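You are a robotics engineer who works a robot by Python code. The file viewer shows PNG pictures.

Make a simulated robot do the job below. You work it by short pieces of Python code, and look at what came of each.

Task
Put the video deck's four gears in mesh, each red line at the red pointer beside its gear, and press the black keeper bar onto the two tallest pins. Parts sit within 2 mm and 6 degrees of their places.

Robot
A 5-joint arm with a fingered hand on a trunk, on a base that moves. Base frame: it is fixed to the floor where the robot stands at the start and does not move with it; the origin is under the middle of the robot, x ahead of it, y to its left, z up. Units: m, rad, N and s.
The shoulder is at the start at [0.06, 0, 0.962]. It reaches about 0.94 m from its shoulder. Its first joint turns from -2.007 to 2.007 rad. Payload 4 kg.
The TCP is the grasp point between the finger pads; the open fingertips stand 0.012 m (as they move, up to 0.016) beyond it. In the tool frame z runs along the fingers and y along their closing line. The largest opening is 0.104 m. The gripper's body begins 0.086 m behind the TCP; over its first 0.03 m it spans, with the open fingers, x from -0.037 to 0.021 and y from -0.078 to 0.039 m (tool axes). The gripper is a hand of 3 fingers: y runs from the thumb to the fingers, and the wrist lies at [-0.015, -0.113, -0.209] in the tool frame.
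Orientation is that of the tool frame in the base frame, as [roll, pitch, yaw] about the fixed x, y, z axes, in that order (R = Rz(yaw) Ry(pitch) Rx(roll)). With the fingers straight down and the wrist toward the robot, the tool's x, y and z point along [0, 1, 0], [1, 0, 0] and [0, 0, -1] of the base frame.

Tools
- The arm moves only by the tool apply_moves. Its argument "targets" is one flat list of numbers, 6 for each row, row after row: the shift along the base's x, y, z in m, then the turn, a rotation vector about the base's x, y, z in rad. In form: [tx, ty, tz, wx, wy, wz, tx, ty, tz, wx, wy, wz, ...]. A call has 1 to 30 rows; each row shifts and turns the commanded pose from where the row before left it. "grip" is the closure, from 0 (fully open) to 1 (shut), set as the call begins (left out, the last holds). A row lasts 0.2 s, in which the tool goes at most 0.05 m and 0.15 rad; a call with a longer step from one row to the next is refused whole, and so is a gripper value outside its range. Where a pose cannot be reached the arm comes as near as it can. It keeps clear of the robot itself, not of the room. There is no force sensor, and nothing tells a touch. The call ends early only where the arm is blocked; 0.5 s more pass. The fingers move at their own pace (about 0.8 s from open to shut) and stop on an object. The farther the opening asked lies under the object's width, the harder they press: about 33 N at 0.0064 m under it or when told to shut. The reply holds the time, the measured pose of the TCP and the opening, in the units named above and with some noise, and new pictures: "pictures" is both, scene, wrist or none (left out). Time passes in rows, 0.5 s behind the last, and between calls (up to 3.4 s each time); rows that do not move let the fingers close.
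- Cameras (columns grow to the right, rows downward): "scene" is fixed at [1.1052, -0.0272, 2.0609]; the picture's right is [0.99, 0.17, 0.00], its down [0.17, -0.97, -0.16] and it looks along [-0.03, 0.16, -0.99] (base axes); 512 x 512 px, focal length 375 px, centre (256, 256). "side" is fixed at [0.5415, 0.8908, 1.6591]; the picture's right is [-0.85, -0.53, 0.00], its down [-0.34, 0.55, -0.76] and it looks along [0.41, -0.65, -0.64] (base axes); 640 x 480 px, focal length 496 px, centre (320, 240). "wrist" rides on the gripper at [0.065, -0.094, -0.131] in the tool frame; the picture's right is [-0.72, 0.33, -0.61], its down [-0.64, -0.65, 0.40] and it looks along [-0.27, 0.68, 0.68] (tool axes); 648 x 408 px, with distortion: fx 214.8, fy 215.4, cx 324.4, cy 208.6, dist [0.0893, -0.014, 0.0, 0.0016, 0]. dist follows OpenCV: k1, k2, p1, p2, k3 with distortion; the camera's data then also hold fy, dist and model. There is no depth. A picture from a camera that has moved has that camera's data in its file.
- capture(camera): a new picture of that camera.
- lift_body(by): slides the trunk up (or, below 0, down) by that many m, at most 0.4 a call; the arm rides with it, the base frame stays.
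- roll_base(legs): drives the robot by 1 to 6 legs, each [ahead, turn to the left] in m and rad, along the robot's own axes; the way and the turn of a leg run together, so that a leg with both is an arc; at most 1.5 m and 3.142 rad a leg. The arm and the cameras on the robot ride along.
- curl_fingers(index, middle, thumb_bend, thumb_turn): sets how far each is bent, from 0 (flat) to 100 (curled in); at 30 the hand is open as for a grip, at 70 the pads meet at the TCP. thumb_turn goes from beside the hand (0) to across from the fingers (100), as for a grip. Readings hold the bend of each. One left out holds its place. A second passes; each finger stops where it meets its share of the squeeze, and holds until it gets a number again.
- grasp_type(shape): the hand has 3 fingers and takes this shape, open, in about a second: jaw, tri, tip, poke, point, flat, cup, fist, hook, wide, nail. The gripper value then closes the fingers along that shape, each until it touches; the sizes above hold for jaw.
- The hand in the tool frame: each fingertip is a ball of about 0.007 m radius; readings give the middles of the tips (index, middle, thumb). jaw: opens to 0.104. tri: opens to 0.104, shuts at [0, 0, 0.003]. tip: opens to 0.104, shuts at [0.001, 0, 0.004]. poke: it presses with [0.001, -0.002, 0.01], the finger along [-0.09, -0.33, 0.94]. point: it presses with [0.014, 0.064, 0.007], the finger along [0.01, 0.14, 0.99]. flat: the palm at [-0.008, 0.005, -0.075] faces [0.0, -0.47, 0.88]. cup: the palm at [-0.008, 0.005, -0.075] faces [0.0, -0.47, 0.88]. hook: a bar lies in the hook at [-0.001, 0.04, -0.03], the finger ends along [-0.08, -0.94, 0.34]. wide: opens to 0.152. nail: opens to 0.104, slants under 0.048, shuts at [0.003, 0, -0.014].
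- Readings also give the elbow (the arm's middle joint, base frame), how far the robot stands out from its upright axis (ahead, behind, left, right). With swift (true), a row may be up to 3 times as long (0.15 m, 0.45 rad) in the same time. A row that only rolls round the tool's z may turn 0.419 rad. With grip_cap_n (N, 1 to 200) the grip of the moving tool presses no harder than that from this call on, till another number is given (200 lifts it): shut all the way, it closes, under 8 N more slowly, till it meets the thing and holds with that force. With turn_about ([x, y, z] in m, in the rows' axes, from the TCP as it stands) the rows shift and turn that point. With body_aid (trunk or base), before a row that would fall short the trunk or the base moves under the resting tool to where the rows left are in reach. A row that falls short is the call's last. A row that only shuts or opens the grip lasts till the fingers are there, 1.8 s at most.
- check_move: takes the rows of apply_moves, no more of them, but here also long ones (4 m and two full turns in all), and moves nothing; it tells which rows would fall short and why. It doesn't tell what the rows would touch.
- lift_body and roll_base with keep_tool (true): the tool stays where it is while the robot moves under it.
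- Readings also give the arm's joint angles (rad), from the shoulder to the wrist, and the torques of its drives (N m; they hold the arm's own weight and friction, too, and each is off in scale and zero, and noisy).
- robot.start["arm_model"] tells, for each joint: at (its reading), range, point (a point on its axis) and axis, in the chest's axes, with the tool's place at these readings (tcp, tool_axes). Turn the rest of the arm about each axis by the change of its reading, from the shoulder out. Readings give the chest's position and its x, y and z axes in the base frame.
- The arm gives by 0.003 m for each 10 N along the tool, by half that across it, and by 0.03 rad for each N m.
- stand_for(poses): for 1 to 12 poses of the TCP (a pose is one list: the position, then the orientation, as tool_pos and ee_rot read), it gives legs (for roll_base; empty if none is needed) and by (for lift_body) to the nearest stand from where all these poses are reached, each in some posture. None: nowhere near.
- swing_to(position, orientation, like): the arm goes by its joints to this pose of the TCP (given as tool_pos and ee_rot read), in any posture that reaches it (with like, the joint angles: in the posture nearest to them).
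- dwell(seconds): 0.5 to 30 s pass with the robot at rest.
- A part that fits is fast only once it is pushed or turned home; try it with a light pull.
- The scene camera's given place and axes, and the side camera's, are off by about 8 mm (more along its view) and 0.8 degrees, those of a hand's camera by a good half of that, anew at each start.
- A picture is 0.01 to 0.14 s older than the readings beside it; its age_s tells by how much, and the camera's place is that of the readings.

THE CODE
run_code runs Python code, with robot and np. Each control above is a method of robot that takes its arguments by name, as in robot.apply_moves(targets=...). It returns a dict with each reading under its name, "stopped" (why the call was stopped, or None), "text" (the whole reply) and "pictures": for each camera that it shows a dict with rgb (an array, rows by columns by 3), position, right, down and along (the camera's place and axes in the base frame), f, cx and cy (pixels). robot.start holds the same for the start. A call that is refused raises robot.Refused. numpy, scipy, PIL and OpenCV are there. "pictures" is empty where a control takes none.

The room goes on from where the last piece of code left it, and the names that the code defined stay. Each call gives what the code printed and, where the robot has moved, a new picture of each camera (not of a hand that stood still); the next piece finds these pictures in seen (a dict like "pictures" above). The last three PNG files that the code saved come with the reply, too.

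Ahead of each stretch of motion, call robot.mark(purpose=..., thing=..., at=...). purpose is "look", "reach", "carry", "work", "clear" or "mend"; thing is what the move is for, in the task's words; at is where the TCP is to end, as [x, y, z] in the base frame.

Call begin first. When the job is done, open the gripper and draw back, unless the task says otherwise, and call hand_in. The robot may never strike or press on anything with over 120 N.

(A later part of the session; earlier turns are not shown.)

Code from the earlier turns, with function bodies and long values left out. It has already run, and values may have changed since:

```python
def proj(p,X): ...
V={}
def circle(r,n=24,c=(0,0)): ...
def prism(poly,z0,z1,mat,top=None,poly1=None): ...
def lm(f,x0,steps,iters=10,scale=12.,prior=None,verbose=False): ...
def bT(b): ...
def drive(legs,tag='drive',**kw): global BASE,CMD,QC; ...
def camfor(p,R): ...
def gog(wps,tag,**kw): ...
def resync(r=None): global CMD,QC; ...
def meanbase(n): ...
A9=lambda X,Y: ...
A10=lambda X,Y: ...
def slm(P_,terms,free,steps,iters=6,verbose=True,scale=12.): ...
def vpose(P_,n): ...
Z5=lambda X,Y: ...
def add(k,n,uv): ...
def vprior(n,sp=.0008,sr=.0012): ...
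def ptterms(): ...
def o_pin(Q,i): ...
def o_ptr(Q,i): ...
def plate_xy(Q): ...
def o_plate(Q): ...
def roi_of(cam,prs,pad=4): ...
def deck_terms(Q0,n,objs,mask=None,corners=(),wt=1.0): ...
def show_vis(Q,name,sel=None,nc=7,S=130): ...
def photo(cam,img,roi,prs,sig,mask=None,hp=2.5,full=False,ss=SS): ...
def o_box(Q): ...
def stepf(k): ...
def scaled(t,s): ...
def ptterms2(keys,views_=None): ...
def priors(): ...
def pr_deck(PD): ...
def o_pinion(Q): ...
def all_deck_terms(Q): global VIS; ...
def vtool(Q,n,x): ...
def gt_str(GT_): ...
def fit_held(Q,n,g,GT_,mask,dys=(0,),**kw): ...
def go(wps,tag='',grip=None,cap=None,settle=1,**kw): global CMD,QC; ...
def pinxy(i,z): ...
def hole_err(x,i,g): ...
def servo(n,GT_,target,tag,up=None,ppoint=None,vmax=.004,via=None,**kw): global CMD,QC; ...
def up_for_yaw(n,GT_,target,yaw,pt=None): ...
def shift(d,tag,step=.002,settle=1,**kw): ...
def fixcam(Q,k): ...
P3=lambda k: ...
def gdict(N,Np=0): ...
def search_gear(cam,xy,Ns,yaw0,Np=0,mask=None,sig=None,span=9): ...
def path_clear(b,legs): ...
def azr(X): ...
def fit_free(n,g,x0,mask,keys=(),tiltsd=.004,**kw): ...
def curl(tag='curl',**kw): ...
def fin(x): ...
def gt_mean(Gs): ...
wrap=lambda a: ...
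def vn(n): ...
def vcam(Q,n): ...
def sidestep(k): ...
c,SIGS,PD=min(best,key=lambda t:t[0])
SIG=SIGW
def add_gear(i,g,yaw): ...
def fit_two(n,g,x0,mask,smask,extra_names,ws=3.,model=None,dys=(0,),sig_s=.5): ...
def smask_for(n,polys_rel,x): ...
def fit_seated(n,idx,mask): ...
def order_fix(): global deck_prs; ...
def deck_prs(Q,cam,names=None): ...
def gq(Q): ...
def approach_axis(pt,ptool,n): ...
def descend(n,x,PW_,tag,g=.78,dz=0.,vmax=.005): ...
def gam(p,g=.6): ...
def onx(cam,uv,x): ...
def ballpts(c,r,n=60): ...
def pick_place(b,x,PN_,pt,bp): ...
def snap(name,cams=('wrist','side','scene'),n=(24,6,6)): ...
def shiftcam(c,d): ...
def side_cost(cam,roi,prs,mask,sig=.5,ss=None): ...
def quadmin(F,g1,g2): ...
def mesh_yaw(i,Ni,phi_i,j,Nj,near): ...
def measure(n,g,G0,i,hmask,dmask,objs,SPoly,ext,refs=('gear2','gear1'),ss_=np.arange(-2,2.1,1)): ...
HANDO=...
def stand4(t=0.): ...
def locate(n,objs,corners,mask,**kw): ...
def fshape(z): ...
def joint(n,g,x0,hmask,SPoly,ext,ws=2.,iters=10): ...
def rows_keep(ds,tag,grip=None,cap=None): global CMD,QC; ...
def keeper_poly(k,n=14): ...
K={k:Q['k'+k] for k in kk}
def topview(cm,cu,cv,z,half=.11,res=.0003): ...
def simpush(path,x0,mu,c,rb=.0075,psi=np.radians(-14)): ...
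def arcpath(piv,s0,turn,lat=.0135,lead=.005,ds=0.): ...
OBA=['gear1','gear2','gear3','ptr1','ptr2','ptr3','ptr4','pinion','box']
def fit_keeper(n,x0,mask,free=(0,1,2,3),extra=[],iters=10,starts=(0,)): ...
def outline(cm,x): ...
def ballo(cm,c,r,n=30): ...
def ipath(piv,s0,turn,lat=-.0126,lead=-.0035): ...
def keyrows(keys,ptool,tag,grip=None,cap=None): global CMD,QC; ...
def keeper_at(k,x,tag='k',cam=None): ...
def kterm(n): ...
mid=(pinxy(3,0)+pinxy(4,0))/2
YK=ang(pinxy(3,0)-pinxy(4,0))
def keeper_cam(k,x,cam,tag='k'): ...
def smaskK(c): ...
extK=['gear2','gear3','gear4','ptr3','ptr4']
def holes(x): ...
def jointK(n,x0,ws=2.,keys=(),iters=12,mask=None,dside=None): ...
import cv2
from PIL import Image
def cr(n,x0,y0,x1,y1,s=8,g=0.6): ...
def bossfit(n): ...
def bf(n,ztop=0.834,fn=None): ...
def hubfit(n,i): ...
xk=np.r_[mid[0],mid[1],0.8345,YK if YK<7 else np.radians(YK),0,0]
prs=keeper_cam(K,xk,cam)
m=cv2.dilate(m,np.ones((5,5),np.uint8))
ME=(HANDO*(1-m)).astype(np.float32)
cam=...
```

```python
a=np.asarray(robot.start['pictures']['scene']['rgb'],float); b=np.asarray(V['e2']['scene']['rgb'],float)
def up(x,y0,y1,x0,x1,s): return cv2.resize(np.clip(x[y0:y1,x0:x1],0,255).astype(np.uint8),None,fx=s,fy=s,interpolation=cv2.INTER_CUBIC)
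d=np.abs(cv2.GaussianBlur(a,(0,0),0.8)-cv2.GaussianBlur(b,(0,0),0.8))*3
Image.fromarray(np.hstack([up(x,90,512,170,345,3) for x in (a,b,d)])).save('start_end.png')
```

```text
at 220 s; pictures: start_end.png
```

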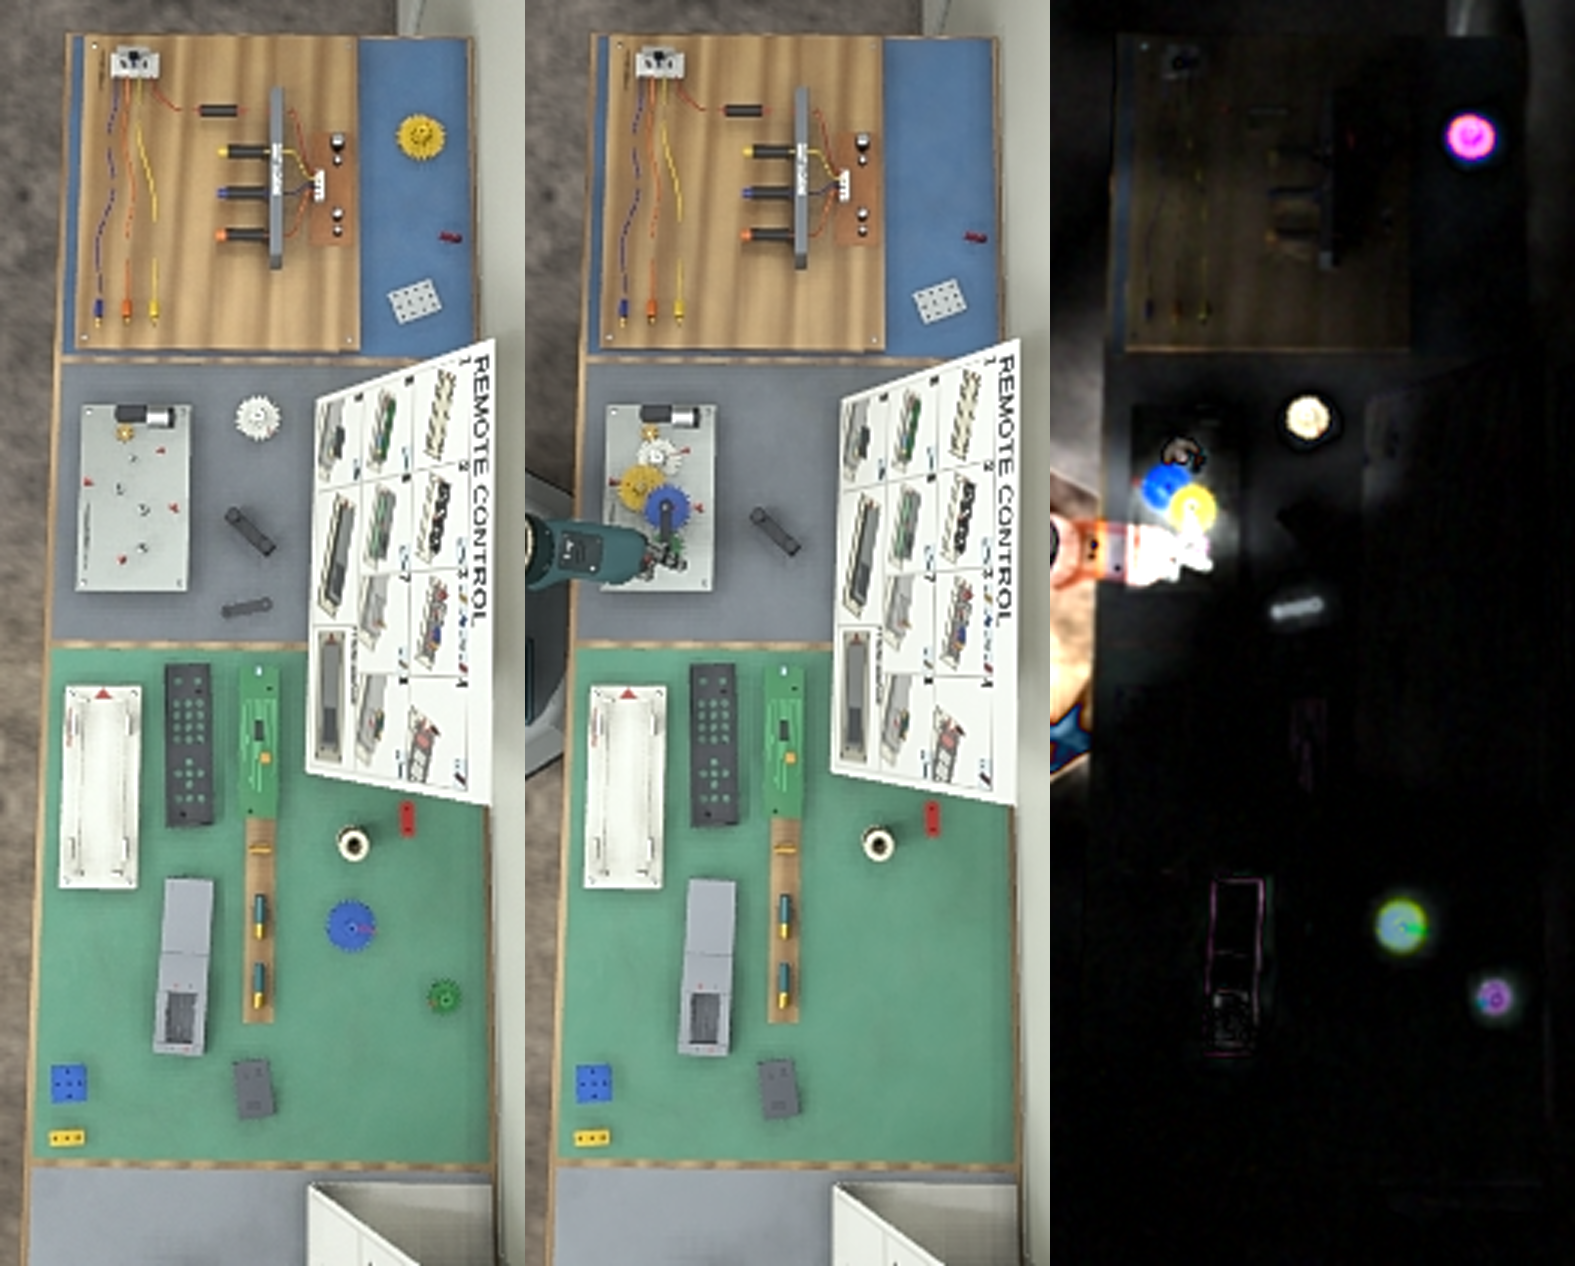

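Request:
hand_in()

```text
Handed in.
```

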